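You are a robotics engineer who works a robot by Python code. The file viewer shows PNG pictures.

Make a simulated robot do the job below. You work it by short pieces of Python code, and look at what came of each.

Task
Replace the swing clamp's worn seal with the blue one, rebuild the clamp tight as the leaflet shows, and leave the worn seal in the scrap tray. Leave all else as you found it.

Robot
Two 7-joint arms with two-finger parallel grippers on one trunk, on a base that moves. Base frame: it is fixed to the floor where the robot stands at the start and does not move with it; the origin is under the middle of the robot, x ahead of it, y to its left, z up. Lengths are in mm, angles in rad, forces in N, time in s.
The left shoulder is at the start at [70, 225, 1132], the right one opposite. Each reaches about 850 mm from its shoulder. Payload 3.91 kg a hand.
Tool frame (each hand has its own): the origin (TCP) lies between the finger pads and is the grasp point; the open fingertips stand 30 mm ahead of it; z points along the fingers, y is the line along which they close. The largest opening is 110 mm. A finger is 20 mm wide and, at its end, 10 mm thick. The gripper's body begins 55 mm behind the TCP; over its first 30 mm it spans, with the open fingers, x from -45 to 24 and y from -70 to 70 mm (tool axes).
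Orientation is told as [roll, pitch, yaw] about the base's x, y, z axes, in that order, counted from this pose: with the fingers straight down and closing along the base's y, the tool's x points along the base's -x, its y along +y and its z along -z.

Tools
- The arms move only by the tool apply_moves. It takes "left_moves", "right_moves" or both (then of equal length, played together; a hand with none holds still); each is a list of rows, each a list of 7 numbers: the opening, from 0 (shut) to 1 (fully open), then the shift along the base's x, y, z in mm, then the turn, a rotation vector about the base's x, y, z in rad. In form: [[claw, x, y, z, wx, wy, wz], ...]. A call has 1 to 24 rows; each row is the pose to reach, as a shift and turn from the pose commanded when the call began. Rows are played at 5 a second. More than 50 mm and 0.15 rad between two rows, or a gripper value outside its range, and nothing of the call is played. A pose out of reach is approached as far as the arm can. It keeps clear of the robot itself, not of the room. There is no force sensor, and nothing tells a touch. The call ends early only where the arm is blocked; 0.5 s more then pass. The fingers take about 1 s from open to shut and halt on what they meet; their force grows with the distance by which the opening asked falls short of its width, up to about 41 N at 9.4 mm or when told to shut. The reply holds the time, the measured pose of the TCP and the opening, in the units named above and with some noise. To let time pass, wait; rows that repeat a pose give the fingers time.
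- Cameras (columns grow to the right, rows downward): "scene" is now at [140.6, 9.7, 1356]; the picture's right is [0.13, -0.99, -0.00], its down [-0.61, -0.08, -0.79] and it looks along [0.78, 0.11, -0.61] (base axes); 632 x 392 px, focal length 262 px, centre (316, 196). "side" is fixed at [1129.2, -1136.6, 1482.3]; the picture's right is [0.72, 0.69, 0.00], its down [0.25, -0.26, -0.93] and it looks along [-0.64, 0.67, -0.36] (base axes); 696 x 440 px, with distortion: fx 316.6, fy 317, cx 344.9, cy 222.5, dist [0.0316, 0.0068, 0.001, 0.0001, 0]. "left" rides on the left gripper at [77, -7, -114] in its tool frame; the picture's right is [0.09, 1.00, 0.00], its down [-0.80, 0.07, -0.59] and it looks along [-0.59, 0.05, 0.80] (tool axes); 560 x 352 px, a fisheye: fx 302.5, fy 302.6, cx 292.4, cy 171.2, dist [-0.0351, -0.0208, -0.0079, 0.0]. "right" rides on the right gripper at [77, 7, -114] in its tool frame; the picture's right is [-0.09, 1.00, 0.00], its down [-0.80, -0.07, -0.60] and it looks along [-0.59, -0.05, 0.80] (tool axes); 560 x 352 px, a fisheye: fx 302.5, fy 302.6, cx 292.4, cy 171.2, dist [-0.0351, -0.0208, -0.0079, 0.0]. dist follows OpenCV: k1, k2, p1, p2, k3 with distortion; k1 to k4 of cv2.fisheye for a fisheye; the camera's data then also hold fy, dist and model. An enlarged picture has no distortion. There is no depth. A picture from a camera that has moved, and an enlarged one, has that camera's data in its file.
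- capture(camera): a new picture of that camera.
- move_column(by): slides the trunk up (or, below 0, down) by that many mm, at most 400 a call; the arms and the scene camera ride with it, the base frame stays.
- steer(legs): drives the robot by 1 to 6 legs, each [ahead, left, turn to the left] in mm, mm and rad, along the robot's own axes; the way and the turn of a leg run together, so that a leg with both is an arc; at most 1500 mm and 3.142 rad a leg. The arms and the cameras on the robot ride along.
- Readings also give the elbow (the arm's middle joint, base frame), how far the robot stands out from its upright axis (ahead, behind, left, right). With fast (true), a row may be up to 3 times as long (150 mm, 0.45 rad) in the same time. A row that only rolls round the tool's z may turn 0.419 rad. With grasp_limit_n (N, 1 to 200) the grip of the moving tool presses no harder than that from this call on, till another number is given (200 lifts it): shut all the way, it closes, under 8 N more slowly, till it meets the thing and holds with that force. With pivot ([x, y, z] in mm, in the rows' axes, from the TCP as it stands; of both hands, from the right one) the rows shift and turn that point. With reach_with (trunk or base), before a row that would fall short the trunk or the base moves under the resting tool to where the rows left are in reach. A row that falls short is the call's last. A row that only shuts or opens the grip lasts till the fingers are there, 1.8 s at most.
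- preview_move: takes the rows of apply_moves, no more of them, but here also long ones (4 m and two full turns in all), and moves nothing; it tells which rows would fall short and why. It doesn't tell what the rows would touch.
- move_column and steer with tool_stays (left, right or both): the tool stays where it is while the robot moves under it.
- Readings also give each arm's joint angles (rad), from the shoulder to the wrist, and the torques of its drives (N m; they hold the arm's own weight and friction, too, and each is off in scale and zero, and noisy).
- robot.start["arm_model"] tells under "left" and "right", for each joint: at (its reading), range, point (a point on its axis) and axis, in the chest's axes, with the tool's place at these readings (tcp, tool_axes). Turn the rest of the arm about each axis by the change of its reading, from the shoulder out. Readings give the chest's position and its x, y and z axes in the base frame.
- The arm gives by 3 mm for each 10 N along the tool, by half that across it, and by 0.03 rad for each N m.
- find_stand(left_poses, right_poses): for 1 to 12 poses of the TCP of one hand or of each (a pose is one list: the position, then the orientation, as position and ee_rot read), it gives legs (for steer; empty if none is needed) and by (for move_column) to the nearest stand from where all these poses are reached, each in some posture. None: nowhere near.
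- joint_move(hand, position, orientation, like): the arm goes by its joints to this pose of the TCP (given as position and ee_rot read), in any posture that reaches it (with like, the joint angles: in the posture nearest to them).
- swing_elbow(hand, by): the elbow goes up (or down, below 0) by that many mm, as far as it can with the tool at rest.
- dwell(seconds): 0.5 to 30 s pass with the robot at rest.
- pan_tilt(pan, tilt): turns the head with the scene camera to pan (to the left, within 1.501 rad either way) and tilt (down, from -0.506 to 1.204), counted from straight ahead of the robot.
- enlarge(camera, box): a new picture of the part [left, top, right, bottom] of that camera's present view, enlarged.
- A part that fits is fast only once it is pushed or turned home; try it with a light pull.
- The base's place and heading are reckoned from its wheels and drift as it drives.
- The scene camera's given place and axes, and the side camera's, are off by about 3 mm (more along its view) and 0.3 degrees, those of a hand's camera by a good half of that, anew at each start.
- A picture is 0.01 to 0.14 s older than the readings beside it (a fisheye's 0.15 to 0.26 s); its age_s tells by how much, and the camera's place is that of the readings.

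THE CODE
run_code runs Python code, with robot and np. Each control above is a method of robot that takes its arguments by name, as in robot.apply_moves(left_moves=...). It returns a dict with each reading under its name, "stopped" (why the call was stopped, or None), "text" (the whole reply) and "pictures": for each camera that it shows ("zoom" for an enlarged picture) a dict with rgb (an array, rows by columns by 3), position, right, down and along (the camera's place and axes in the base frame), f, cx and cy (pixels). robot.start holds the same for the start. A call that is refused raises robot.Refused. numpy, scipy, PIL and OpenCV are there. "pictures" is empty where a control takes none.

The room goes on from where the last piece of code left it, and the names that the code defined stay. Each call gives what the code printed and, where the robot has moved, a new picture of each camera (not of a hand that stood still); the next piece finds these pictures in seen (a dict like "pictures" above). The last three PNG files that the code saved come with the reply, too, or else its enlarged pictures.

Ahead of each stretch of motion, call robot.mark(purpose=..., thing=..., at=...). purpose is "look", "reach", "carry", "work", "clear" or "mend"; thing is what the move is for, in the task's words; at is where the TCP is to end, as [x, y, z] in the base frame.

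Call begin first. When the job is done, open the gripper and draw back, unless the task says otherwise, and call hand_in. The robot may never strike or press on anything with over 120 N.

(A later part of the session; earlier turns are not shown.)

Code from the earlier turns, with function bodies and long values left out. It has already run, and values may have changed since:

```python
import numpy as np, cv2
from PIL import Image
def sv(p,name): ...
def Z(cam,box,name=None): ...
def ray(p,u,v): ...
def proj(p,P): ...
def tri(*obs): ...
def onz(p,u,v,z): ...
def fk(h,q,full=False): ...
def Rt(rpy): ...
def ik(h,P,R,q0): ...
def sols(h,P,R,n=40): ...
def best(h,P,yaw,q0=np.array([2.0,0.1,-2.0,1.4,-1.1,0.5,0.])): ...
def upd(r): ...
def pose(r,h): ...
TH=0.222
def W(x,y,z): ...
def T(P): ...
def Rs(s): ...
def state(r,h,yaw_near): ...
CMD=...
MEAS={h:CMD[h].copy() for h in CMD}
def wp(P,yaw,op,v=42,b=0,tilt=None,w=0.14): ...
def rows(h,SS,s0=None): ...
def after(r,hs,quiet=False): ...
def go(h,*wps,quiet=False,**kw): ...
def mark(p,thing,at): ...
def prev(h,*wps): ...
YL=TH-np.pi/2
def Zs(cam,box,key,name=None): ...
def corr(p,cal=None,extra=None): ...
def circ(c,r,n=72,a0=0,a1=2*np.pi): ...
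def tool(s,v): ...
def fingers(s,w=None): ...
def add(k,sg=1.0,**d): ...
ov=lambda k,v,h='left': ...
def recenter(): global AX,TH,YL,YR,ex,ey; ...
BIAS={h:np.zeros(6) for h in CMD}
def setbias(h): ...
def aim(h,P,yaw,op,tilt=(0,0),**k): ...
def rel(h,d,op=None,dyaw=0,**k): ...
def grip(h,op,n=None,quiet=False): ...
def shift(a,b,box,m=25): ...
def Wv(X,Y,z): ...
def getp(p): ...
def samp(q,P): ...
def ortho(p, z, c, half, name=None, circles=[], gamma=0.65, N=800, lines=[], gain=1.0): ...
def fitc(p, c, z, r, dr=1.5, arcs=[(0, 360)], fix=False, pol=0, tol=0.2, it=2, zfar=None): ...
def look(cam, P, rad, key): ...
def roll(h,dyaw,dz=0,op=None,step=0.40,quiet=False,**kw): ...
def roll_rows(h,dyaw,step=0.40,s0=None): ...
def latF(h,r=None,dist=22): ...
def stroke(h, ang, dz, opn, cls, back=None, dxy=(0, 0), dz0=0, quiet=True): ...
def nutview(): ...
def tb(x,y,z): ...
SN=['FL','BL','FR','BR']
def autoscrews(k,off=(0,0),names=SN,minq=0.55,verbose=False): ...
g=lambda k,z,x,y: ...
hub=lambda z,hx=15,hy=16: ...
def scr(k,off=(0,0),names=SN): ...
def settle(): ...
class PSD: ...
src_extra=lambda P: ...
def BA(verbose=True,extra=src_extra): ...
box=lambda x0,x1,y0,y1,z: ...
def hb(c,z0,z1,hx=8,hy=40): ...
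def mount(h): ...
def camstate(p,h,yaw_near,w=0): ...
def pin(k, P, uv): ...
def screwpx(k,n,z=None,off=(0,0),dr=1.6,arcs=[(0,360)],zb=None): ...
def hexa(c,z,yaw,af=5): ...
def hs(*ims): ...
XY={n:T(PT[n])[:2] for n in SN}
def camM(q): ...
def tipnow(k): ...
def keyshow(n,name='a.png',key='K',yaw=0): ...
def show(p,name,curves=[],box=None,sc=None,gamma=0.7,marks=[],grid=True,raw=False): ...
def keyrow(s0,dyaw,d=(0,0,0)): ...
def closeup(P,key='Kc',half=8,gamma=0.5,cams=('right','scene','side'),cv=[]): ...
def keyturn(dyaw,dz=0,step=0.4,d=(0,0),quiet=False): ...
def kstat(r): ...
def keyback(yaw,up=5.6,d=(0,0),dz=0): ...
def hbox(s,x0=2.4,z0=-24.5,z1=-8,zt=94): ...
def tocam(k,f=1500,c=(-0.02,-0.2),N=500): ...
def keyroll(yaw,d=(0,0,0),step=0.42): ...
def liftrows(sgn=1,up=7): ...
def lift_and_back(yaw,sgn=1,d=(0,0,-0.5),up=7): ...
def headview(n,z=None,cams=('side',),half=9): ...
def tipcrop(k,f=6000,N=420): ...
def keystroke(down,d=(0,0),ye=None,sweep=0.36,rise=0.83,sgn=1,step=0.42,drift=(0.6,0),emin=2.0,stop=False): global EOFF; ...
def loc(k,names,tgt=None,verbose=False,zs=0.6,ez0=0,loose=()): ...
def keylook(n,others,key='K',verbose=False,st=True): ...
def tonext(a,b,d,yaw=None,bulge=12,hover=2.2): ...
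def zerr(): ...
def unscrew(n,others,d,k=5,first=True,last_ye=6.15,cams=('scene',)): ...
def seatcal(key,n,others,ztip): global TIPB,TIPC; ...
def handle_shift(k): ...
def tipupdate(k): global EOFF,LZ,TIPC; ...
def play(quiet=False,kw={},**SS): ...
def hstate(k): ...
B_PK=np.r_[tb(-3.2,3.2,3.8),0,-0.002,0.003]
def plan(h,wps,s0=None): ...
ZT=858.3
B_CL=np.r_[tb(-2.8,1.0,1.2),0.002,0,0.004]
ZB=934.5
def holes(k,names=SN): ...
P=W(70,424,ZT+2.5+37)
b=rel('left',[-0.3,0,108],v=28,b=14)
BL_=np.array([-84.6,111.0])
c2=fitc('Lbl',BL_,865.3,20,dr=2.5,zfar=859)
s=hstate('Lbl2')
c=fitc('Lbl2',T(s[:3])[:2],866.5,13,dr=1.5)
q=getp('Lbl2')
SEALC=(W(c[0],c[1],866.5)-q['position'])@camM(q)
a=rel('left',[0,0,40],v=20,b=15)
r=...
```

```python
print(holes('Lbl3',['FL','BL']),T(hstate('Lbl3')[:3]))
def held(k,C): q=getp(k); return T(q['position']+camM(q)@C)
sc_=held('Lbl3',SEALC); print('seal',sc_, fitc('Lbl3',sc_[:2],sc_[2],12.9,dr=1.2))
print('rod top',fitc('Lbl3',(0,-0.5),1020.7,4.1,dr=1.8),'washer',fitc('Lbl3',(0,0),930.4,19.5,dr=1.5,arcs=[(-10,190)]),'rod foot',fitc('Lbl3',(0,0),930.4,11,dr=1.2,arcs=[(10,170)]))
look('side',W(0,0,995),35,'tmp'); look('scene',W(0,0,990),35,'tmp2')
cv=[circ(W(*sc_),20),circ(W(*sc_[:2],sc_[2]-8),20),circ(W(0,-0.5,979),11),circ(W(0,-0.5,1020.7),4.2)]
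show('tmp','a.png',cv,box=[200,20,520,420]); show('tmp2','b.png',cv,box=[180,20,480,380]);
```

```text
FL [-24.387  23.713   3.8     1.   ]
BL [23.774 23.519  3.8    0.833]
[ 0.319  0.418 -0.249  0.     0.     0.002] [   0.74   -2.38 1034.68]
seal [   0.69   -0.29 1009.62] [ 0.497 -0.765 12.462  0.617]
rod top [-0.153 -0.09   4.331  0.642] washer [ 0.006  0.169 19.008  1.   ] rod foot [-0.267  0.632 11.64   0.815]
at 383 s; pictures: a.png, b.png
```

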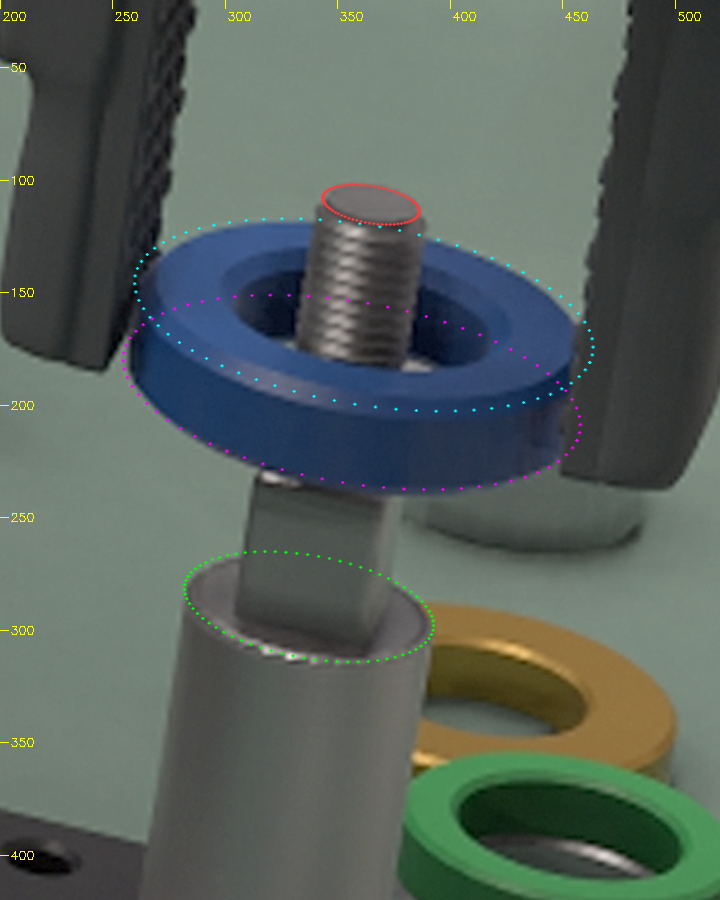

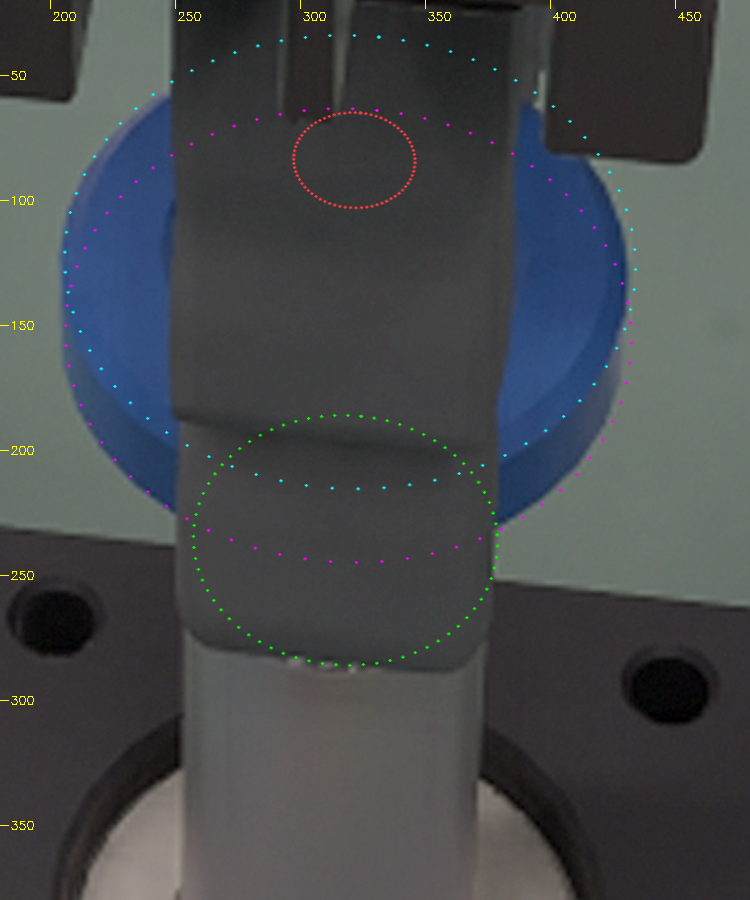

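```python
r=go('left',rel('left',[-0.7,0,-18],v=10,b=4),rel('left',[-0.7,0,-36],v=4.5)); print(latF('left'),r['left_joint torques'])
look('side',W(0,0,970),35,'tmp'); show('tmp','a.png',[circ(W(0,0,1009.6-36),20),circ(W(0,-0.5,979),11)],box=[200,20,520,420]);
```

```text
left t 384.1 T [   0.38   -2.34 1000.8 ] yawT -1.570 tilt [ 0.    -0.001] w 38.3 | err [-1.72 -0.84  2.  ] [0.003 0.    0.003] q [ 2.01  0.21 -2.1   1.54 -1.16  0.44  1.32]
[ 0.8 -0.8] [27.5, -0.1, 6.6, -3.46, 0.25, -0.12, 0.13]
at 384 s; pictures: scene, left, side, a.png
```

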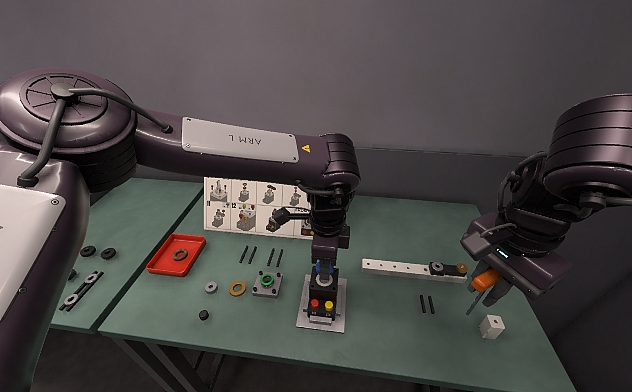

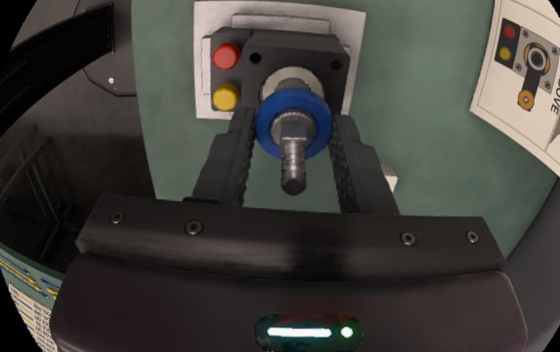

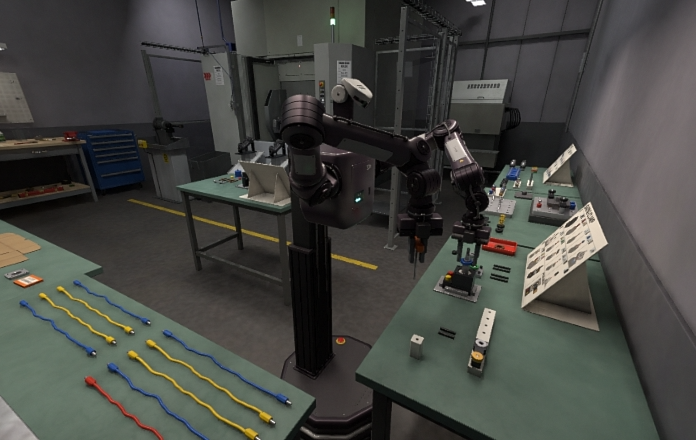

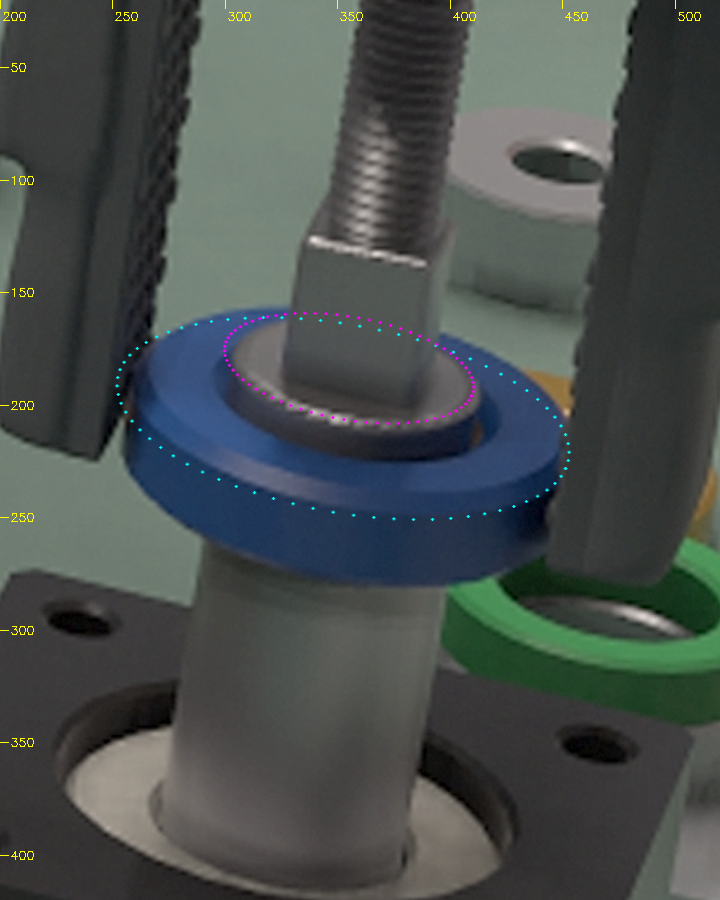

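```python
r=go('left',rel('left',[0,0.2,-26],v=9,b=3),rel('left',[0,0.2,-32.6],v=3)); print(latF('left'),r['left_joint torques'])
look('side',W(0,0,945),35,'tmp'); a=show('tmp',None,[circ(W(0,0,938.3),20),circ(W(0,0,ZB),20)],box=[220,150,480,370],sc=2.3,gamma=0.55)
grip('left',47); settle()
look('side',W(0,0,945),35,'Dbl'); b=show('Dbl',None,[circ(W(0,0,938.3),20),circ(W(0,0,ZB),20)],box=[220,150,480,370],sc=2.3,gamma=0.55); Image.fromarray(hs(a,b)).save('a.png')
```

```text
left t 385.4 T [  1.18  -1.5  968.2 ] yawT -1.570 tilt [-0.     0.001] w 38.3 | err [-0.92 -0.2   2.  ] [ 0.003 -0.     0.005] q [ 1.95  0.2  -2.12  1.52 -1.12  0.39  1.32]
[0.6 0.1] [28.34, -0.56, 6.4, -3.57, 0.02, -0.13, 0.06]
left t 386.4 T [  1.43  -1.76 968.6 ] yawT -1.570 tilt [0.001 0.002] w 46.5 | err [-0.67 -0.46  2.4 ] [0.003 0.001 0.006] q [ 1.95  0.2  -2.12  1.52 -1.12  0.39  1.32]
at 387 s; pictures: scene, left, side, a.png
```

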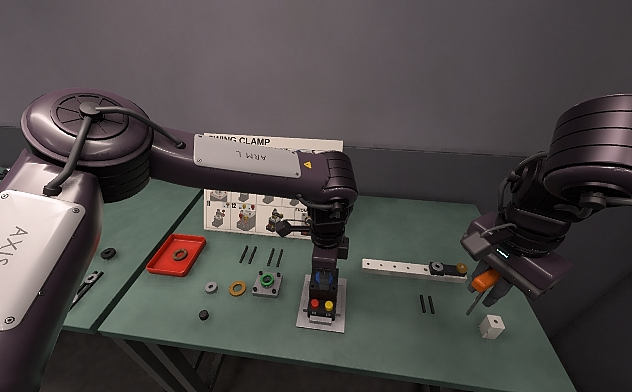

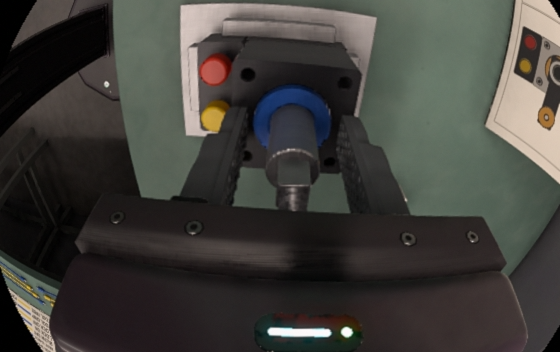

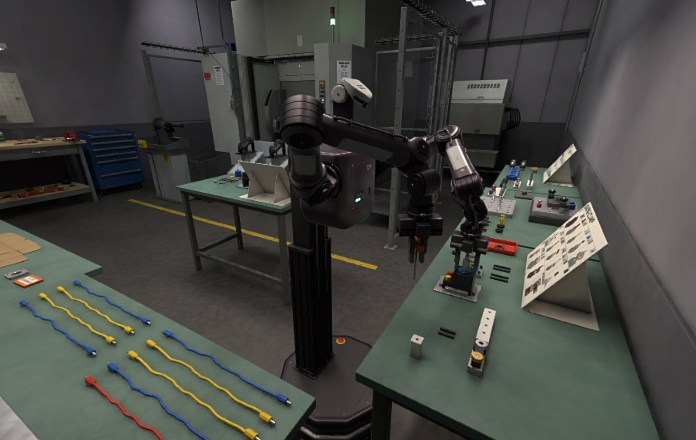

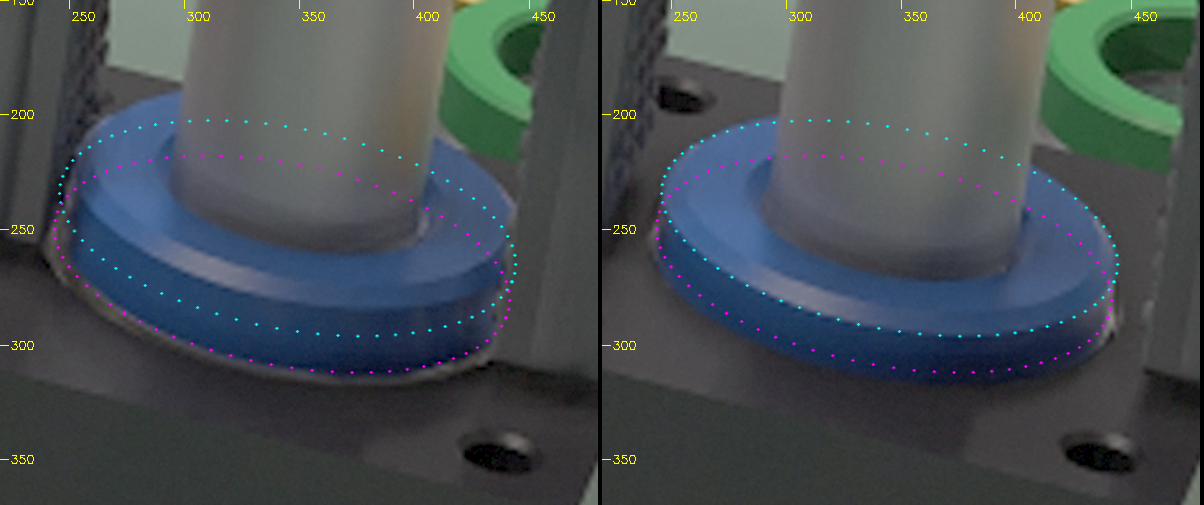

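```python
cv=[circ(W(0,0,939.3),18.6),circ(W(0,0,938.3),20),circ(W(0,0,ZB),20.6)]
def crop3(k,P,half,cv,N=560,gamma=0.5):
    q=getp(k); uv=proj(q,P)[0]; h=half*q['f']/np.linalg.norm(np.array(P)-q['position']); return show(k,None,cv,box=[uv[0]-h,uv[1]-h*0.7,uv[0]+h,uv[1]+h*0.7],sc=N/2/h,grid=False,gamma=gamma)
look('left',W(0,0,940),58,'Lbl4'); print(holes('Lbl4',['FL','BL']))
a=hs(crop3('Db2',W(0,0,937),24,cv),crop3('Dbl',W(0,0,937),24,cv)); b=hs(crop3('Lw2',W(0,0,937),26,cv),crop3('Lbl4',W(0,0,937),26,cv)); Image.fromarray(a).save('a.png'); Image.fromarray(b).save('b.png')
```

```text
FL [-24.912  24.805   3.8     1.   ]
BL [23.2   24.686  3.8    0.725]
[ 1.101 -0.55  -0.172 -0.     0.     0.002]
at 387 s; pictures: a.png, b.png
```

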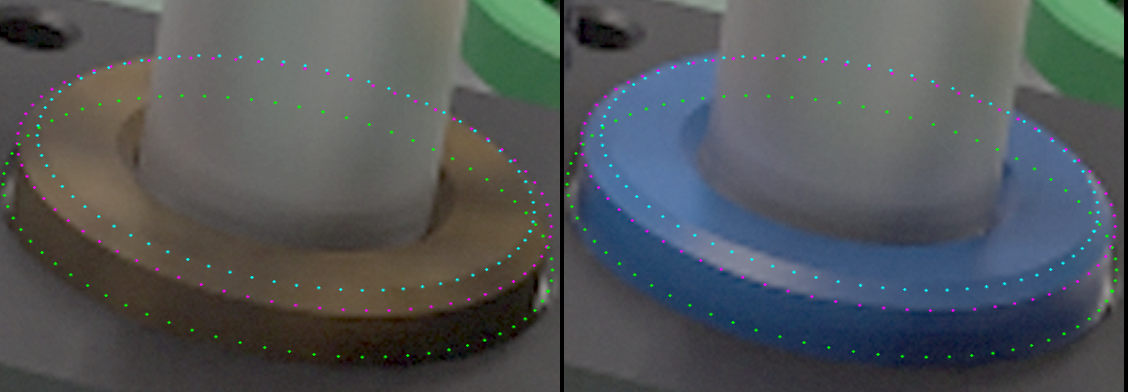

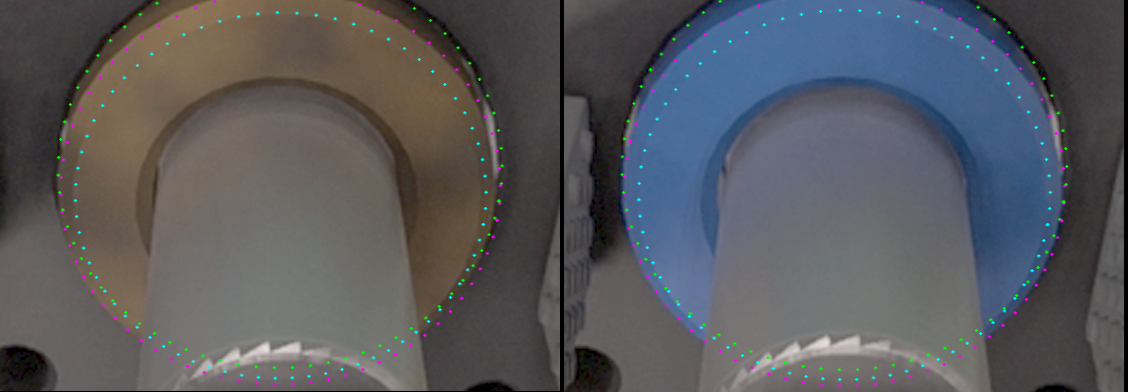

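```python
mark('work','blue seal',W(0,0,968))
s0=CMD['left'].copy()
def row(s0,d=(0,0,0),op=None,dyaw=0):
    s=s0.copy(); s[:3]+=tb(*d); s[3]+=dyaw
    if op is not None: s[6]=op
    return s
r=play(quiet=True,left=np.array([row(s0,(-0.3,0.8,3)),row(s0,(-0.6,1.5,5)),row(s0,(-0.6,1.5,5),27.5),row(s0,(-0.6,1.5,2),27.5),row(s0,(-0.6,1.5,-1),27.5),row(s0,(-0.6,1.5,-3.5),27.5),row(s0,(-0.6,1.5,-5),27.5)]))
print(MEAS['left'][2],MEAS['left'][6],r['left_joint torques'],latF('left'))
look('side',W(0,0,945),35,'Dbl5')
mark('reach','cover of the swing clamp',W(10,148,893.3))
a=rel('left',[0,0,25],op=27.5,v=14); b=rel('left',[0,0,105],op=76,v=34,b=18); BIAS['left']=np.r_[tb(-3.1,1.2,2.2),0.003,-0.001,0.003]
r=go('left',a,b,aim('left',W(9,130,1060),YL,76,b=50),aim('left',W(10,147.5,970),YL,76,b=20),aim('left',W(10,147.5,925),YL,76,v=26)); settle()
look('side',W(0,0,945),35,'Dbl6')
Image.fromarray(np.vstack([hs(crop3('Db2',W(0,0,937),24,cv),crop3('Dbl',W(0,0,937),24,cv)),hs(crop3('Dbl5',W(0,0,937),24,cv),crop3('Dbl6',W(0,0,937),24,cv))])).save('a.png')
look('left',W(10,148,875),60,'Lcv'); ortho('Lcv',ZT+12.5,(10,148),50,'b.png',[(10,148,17,ZT+30)],lines=[box(-22,42,116,180,ZT+12.5)]+fingers(hstate('Lcv'))); print(T(hstate('Lcv')[:3]))
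```

```text
972.7 27.8 [13.06, -1.9, 3.19, -1.04, 1.16, -0.5, 0.1] [ 3.4 -3.5]
left t 392.8 T [ 10.39 147.94 921.3 ] yawT -1.570 tilt [0.001 0.002] w 75.9 | err [-2.71  1.64 -1.5 ] [ 0.004 -0.001  0.005] q [ 1.87  0.57 -2.18  1.6  -1.12  0.24  1.01]
[ 10.91 147.79 922.21]
at 393 s; pictures: scene, left, side, a.png, b.png
```

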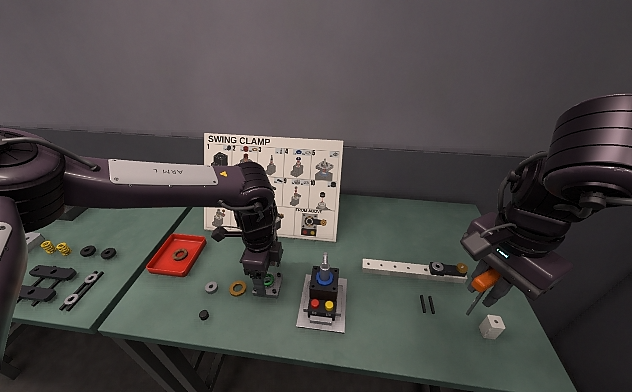

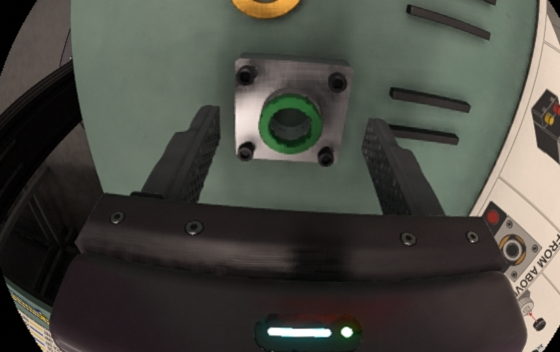

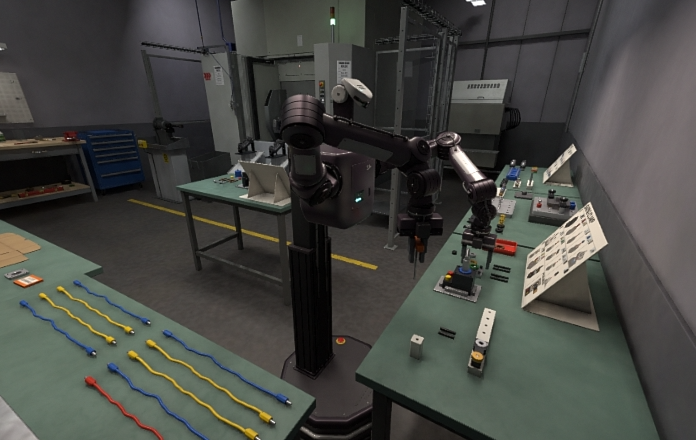

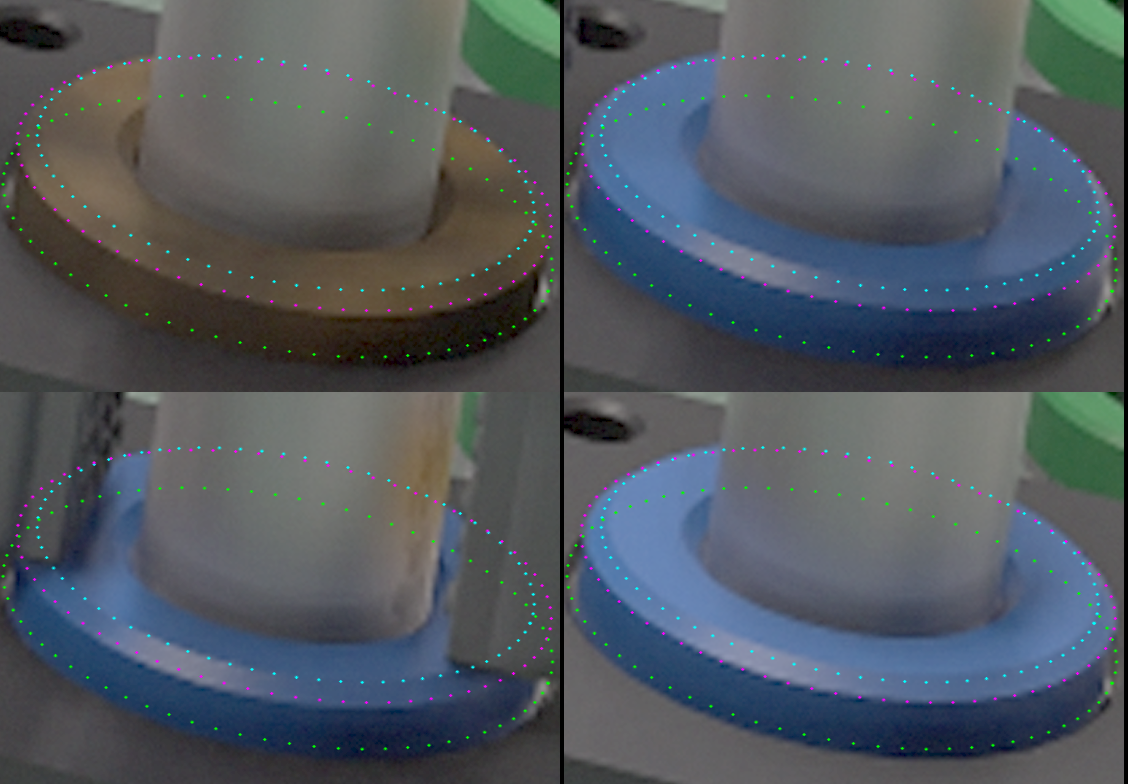

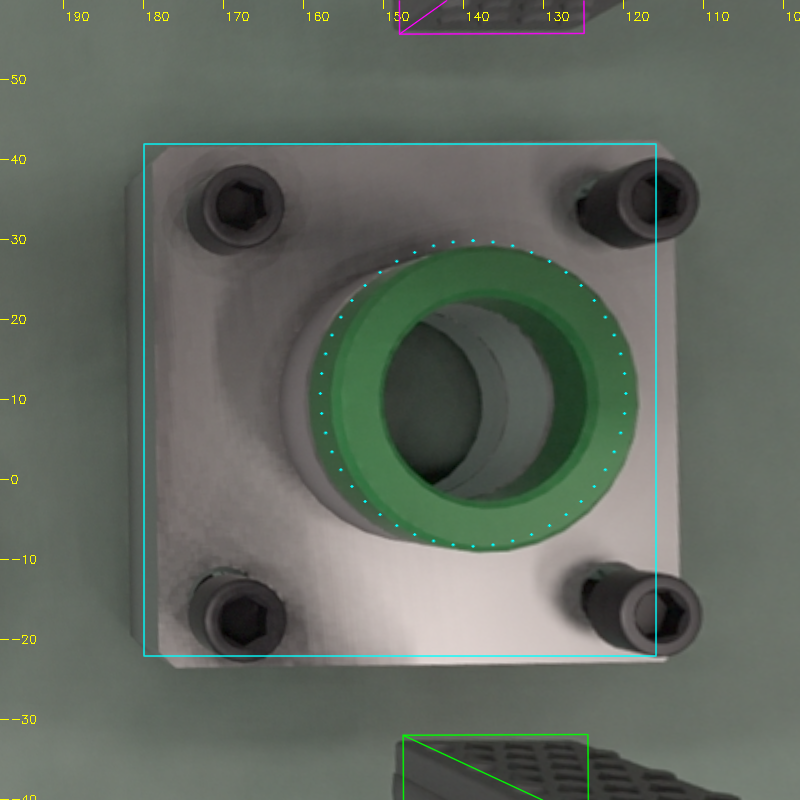

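```python
import inspect
look('left',W(10,146,871),70,'Lcv')
look('scene',W(10,146,871),70,'Scv'); look('side',W(10,146,871),70,'Dcv')
s=hstate('Lcv'); print(T(s[:3]),s[3]-TH)
cv=[box(-22.4,41.6,114,178,871)]+fingers(s)
a=show('Lcv',None,cv,sc=1.2,grid=False); b=show('Scv',None,cv,grid=False); c=show('Dcv',None,cv,grid=False)
Image.fromarray(a).save('a.png'); Image.fromarray(hs(b,c)).save('b.png')
Image.fromarray(robot.capture(camera='scene')['pictures']['scene']['rgb']).resize((1264,784)).save('c.png')
```

```text
[ 10.91 147.79 922.21] -1.5668964224275888
at 393 s; pictures: a.png, c.png
```

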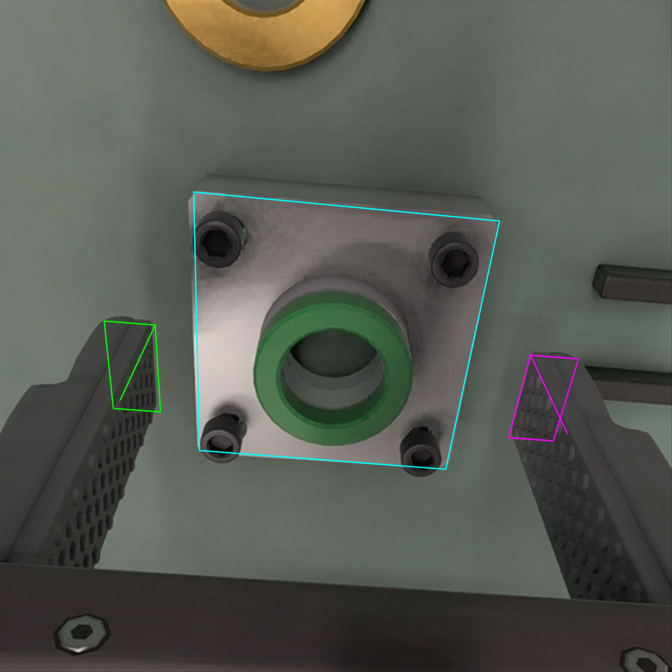

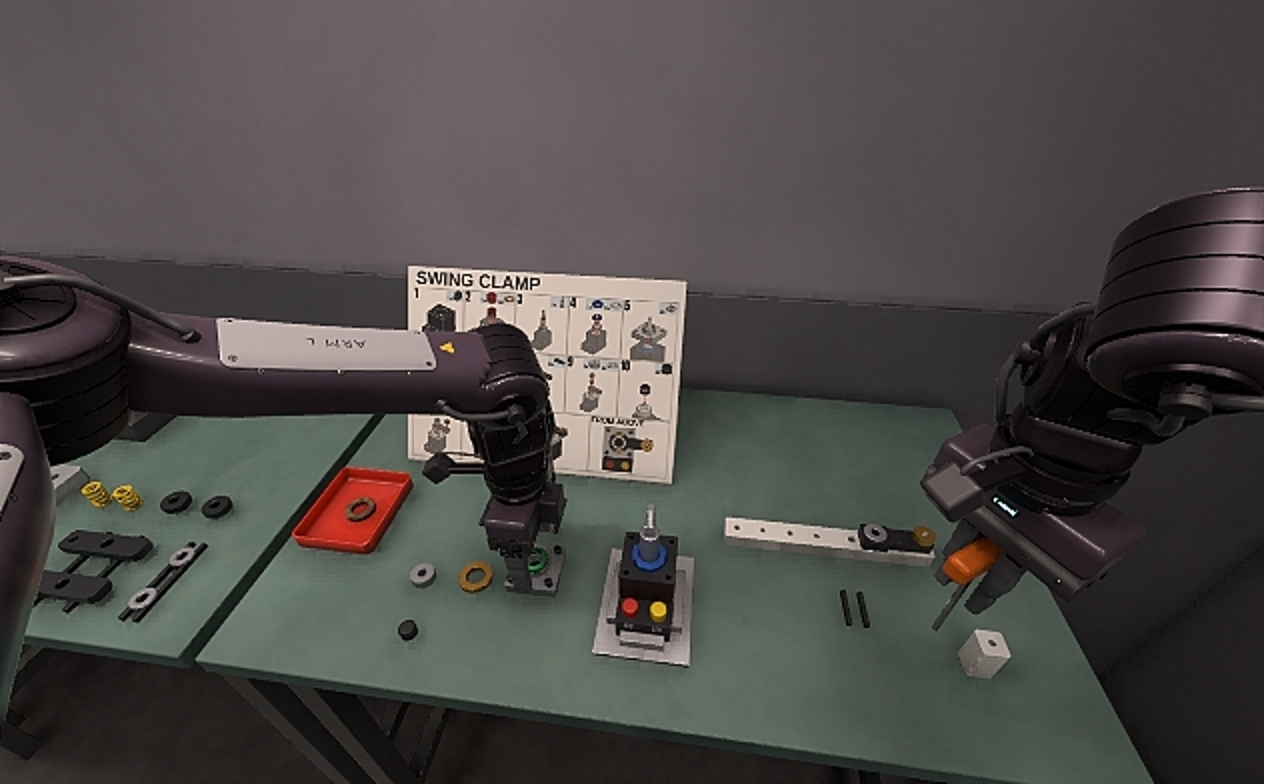

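```python
mark('reach','cover',W(9.6,146.3,894))
r=go('left',rel('left',(-1.2,-1.5,-12),v=20,b=6),rel('left',(-1.2,-1.5,-27.5),v=14))
r=grip('left',50,200)
settle()
look('left',W(10,146,871),70,'Lcv2'); look('side',W(10,146,871),55,'Dcv'); look('scene',W(10,146,871),55,'Scv')
s=hstate('Lcv2'); print(T(s[:3]),s[3]-TH)
cv=[box(-22.4,41.6,114,178,871)]+fingers(s)
Image.fromarray(show('Lcv2',None,cv,sc=1.2,grid=False)).save('a.png')
Image.fromarray(hs(crop3('Dcv',W(10,146,875),50,cv,N=640),crop3('Scv',W(10,146,875),50,cv,N=640))).save('b.png')
```

```text
left t 394.2 T [ 10.55 144.62 896.  ] yawT -1.570 tilt [0.001 0.002] w 75.9 | err [-1.35 -0.18  0.7 ] [ 0.004 -0.001  0.005] q [ 1.81  0.55 -2.19  1.57 -1.08  0.2   1.01]
left t 395.0 T [ 10.6  147.07 896.4 ] yawT -1.570 tilt [0.001 0.   ] w 63.9 | err [-1.3   2.27  1.1 ] [ 0.004 -0.     0.003] q [ 1.81  0.55 -2.19  1.57 -1.08  0.2   1.01]
[ 10.77 144.72 897.28] -1.5691212324972972
at 396 s; pictures: scene, left, side, a.png, b.png
```

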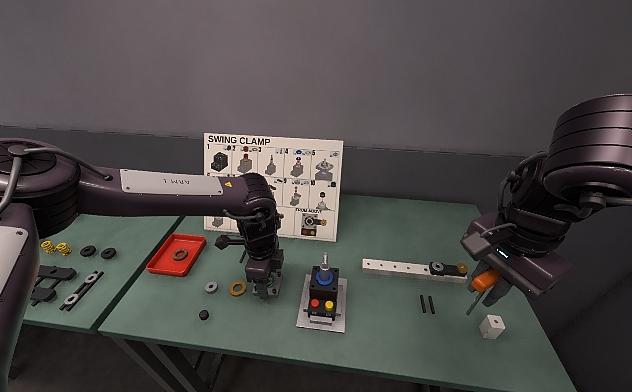

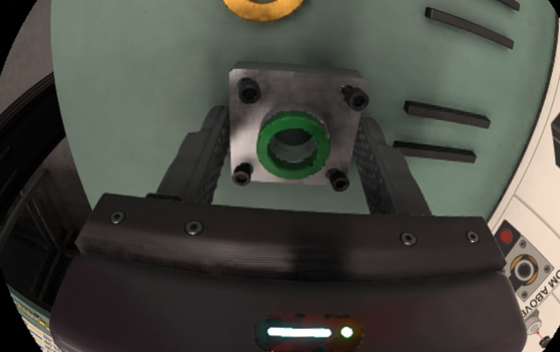

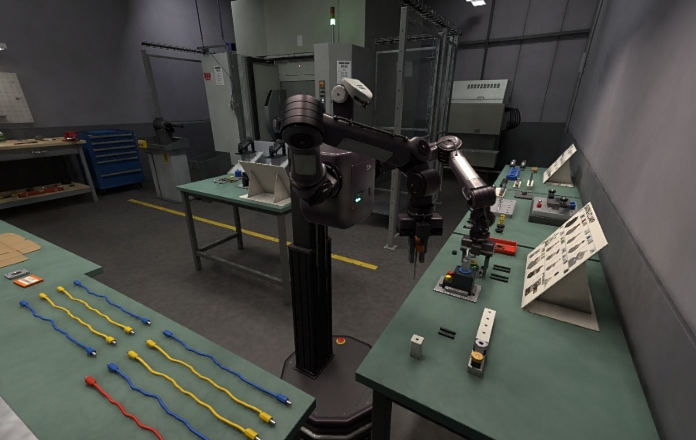

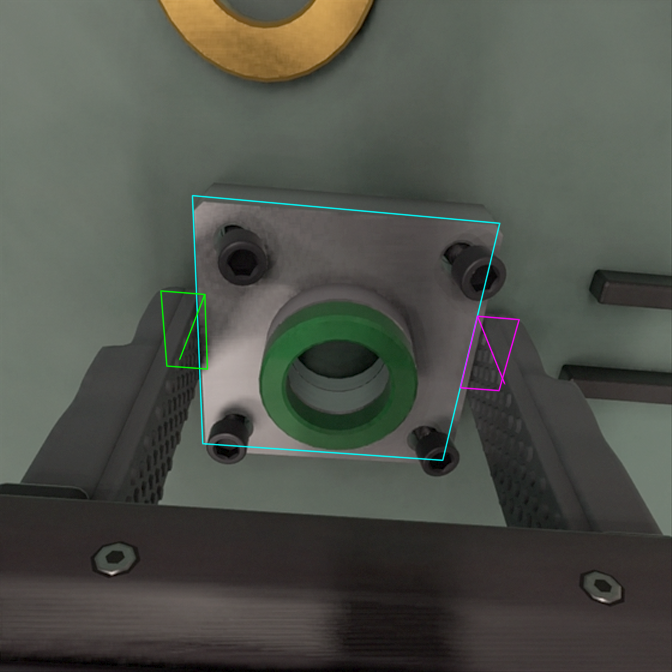

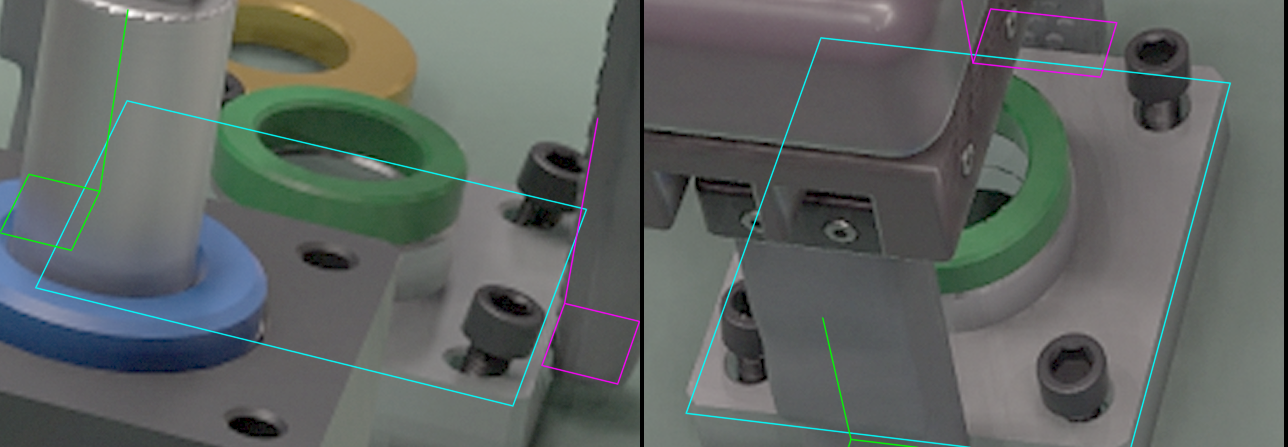

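```python
c=fitc('Lcv2',(10.5,145),888.5,12,dr=2.5); print('green inner',c); c2=fitc('Lcv2',(10.5,145),888.5,17,dr=2.5); print('green outer',c2)
print(B_CL,B_PK)
mark('carry','cover',W(0,0,970))
BIAS['left'][:3]=B_CL[:3]
P0=T(CMD['left'][:3])
r=go('left',rel('left',(0,0,25),v=14,b=10),wp(W(P0[0]-2,P0[1]-25,1070),None,None,v=40,b=50),aim('left',W(0,0,1070),YL,None,v=32))
settle()
look('left',W(0,0,1030),75,'Lh'); look('side',W(0,0,1030),55,'Dh'); look('scene',W(0,0,1030),55,'Sh')
s=hstate('Lh'); print(T(s[:3]),s[3]-TH)
zc=s[2]-25.5
cv=[box(-32,32,-32,32,zc),circ(W(0,0,1020.7),5),box(-32,32,-32,32,ZB)]
Image.fromarray(show('Lh',None,cv,sc=1.2,grid=False)).save('a.png')
Image.fromarray(hs(crop3('Dh',W(0,0,1035),55,cv,N=640),crop3('Sh',W(0,0,1035),55,cv,N=640))).save('b.png')
```

```text
green inner [ 10.6   145.424  11.419   0.675]
green outer [ 10.593 145.383  17.064   0.883]
[-2.953  0.347  1.2    0.002  0.     0.004] [-3.836  2.402  3.8    0.    -0.002  0.003]
left t 398.0 T [   1.83   -0.93 1070.8 ] yawT -1.570 tilt [0.    0.003] w 63.9 | err [-0.97  0.07  2.  ] [ 0.004 -0.001  0.006] q [ 2.14  0.21 -2.05  1.51 -1.26  0.57  1.26]
[   2.81   -2.19 1069.23] -1.5690071045627203
at 399 s; pictures: scene, left, side, a.png, b.png
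```

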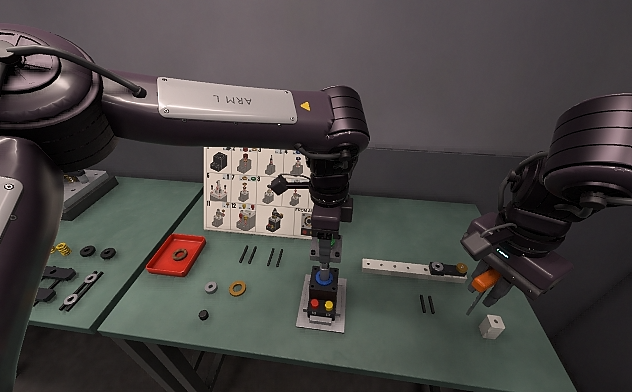

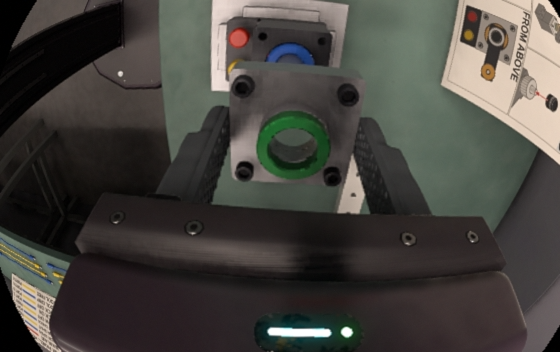

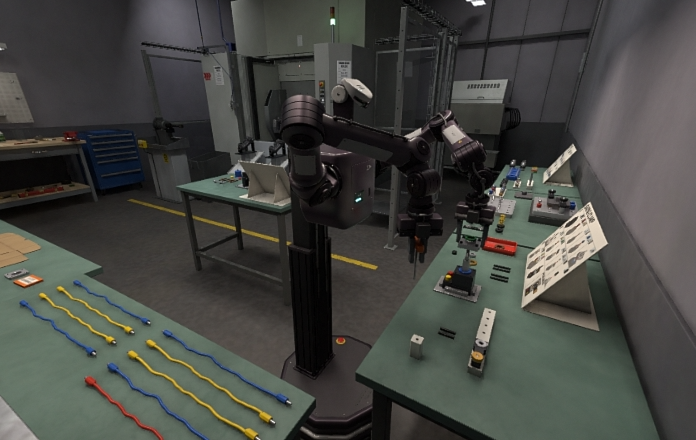

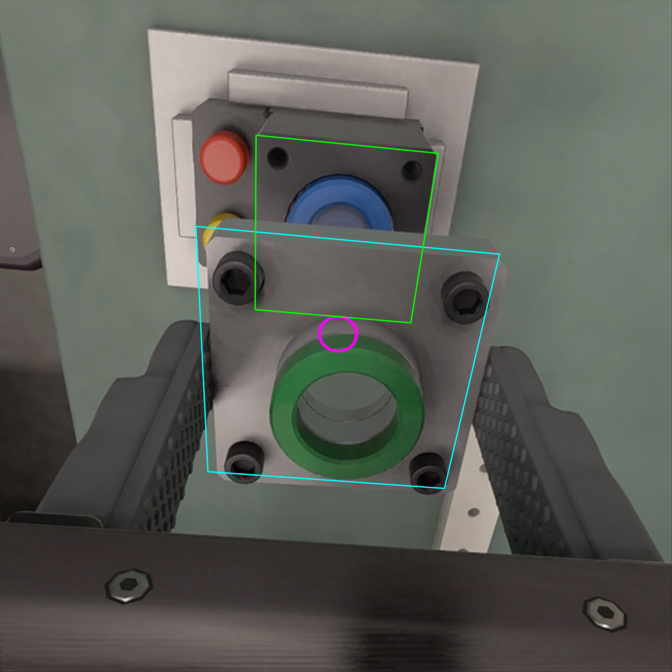

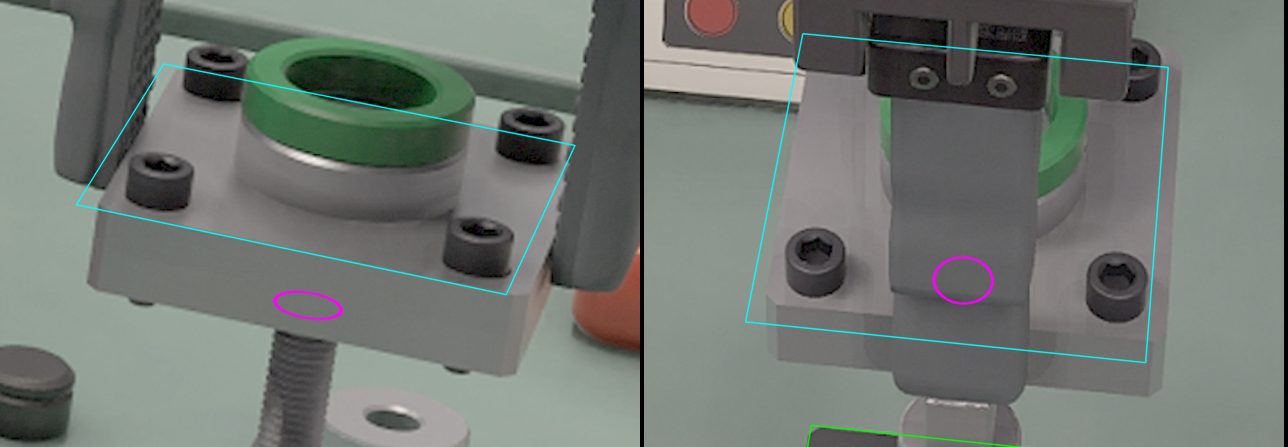

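```python
q=getp('Lcv2'); CG=(W(10.6,145.4,888.5)-q['position'])@camM(q)   # green ring top centre in camera frame
print(holes('Lh',['FL','BL'])); g=held('Lh',CG); print('green (held)',g)
c=fitc('Lh',g[:2],g[2],17,dr=1.5); print('green fit',c, fitc('Lh',g[:2],g[2],11.4,dr=1.0))
for n in SN: print(n,fitc('Lh',g[:2]+XY[n],g[2]-11.5,4.83,dr=1.5,zfar=g[2]-17.5,pol=1,fix=True)-np.r_[XY[n],0,0])
for k in('Dh','Sh'):
    print(k,'green',fitc(k,g[:2],g[2],11.4,dr=2.0))
    for n in SN: print(k,n,fitc(k,g[:2]+XY[n],g[2]-11.5,4.83,dr=1.8,zfar=g[2]-17.5,pol=1,fix=True)-np.r_[XY[n],0,0])
zc=g[2]-17.5
cv=[box(g[0]-32,g[0]+32,g[1]-32,g[1]+32,zc),circ(W(*g),17),circ(W(*g),11.4),box(g[0]-32,g[0]+32,g[1]-32,g[1]+32,zc-12.5)]+[circ(W(*(g[:2]+XY[n]),zc+6),4.85) for n in SN]
Image.fromarray(hs(crop3('Dh',W(0,0,1040),50,cv,N=700),crop3('Sh',W(0,0,1040),50,cv,N=700))).save('b.png')
ortho('Lh',zc,g[:2],45,'a.png',lines=cv)
```

```text
FL [-24.023  25.013   3.8     1.   ]
BL [23.918 24.906  3.8    1.   ]
[ 0.313 -0.844  0.136 -0.    -0.     0.001]
green (held) [   2.74   -2.41 1060.58]
green fit [ 2.733 -2.458 17.081  0.958] [ 2.777 -2.445 11.356  1.   ]
FL [ 1.035 -2.43   4.83   0.85 ]
BL [ 2.311 -2.391  4.83   1.   ]
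FR [ 2.468 -3.493  4.83   1.   ]
BR [ 2.578 -2.756  4.83   1.   ]
Dh green [ 2.954 -1.061 11.148  0.592]
Dh FL [ 1.446 -0.443  4.83   0.392]
Dh BL [ 2.216 -1.17   4.83   0.408]
Dh FR [ 3.114 -1.647  4.83   0.333]
Dh BR [ 2.359 -2.099  4.83   0.4  ]
Sh green [ 2.059 -2.099 12.292  0.267]
Sh FL [ 3.261 -1.86   4.83   1.   ]
Sh BL [ 4.399 -1.648  4.83   0.408]
Sh FR [ 4.401 -2.541  4.83   1.   ]
Sh BR [ 4.134 -1.904  4.83   0.592]
at 399 s; pictures: b.png, a.png
```

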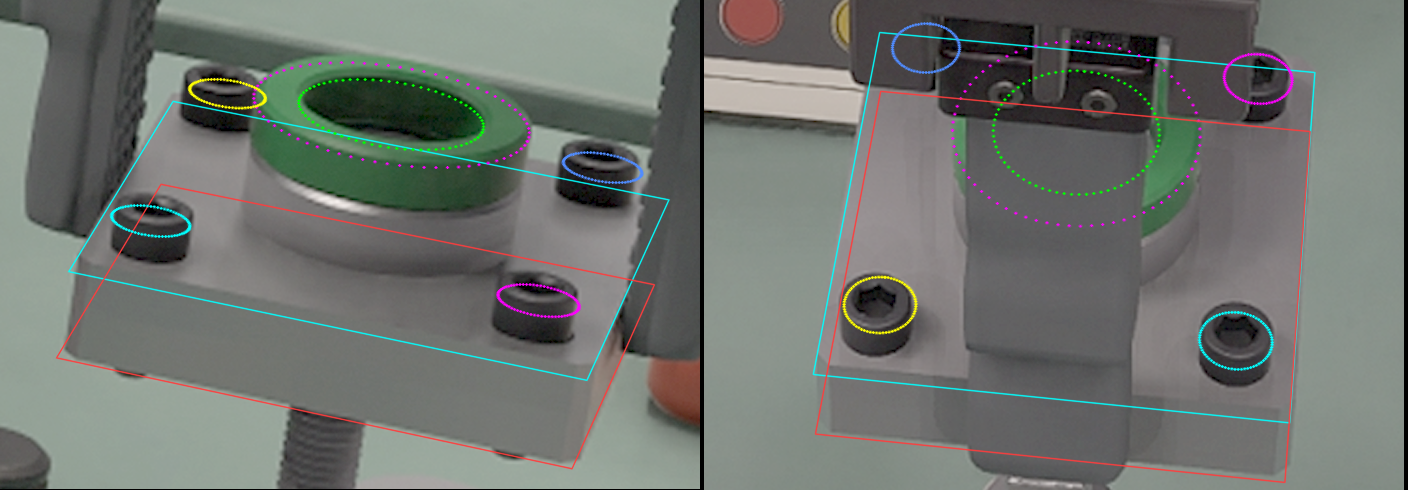

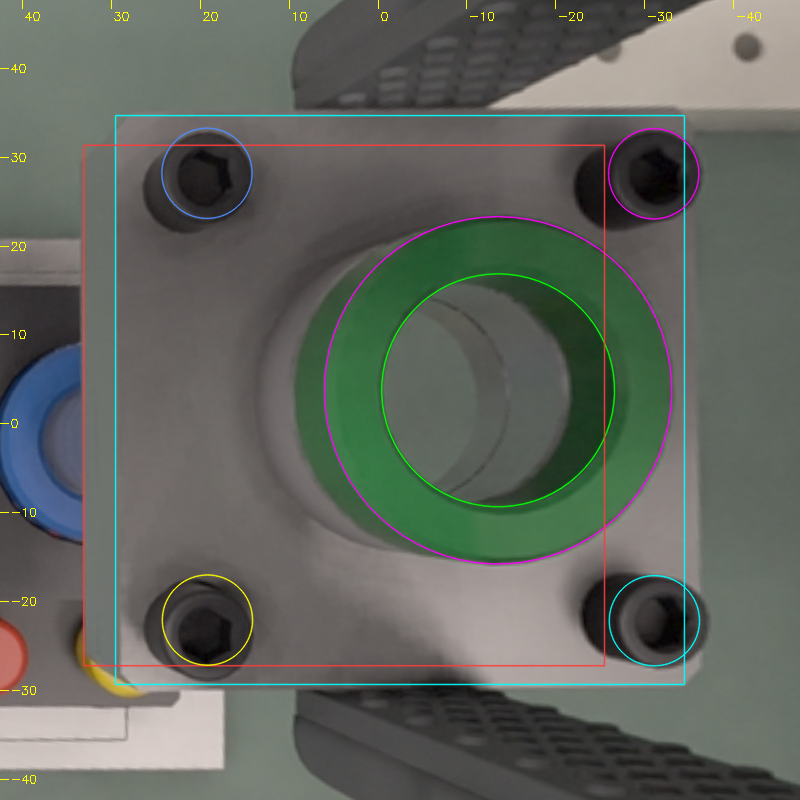

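```python
r=go('left',rel('left',(-2.7,2.3,-12),v=14,b=6),rel('left',(-2.7,2.3,-50),v=18))
settle()
def covlook(key='Lh',names=['FL','BL']):
    s=CMD['left']; look('left',W(0,0,s[2]-45),70,key); look('side',W(0,0,s[2]-45),50,'Dh'); look('scene',W(0,0,s[2]-45),50,'Sh')
    if names: print(holes(key,names).round(3))
    g=held(key,CG); c=fitc(key,g[:2],g[2],11.4,dr=1.0); s=hstate(key); print('green',g,c,'hand',T(s[:3]),'yaw %.4f'%(s[3]-YL))
    zc=g[2]-17.5; g[:2]=c[:2] if c[3]>0.6 else g[:2]
    cv=[box(g[0]-32,g[0]+32,g[1]-32,g[1]+32,zc),circ(W(*g),17),circ(W(*g),11.4),box(g[0]-32,g[0]+32,g[1]-32,g[1]+32,zc-12.5),circ(W(0,0,979),11),circ(W(0,0,1020.7),5),box(-32,32,-32,32,ZB)]
    Image.fromarray(hs(crop3('Dh',W(0,0,zc-10),50,cv,N=700),crop3('Sh',W(0,0,zc-10),50,cv,N=700))).save('b.png')
    Image.fromarray(show(key,None,cv,sc=1.4,grid=False)).save('a.png'); return g
g=covlook()
```

```text
left t 399.8 T [  -2.5     2.12 1019.1 ] yawT -1.570 tilt [0.    0.003] w 63.9 | err [-2.6   0.82  0.3 ] [ 0.004 -0.001  0.006] q [ 2.04  0.23 -2.06  1.56 -1.2   0.46  1.3 ]
FL [-23.743  25.034   3.8     0.967]
BL [24.676 25.145  3.8    0.75 ]
[-0.111 -1.312 -0.718 -0.     0.    -0.001]
green [  -3.1     0.6  1008.21] [-3.091  0.598 11.373  0.842] hand [  -2.91   -0.09 1016.99] yaw 0.0000
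at 400 s; pictures: scene, left, side, b.png, a.png
```

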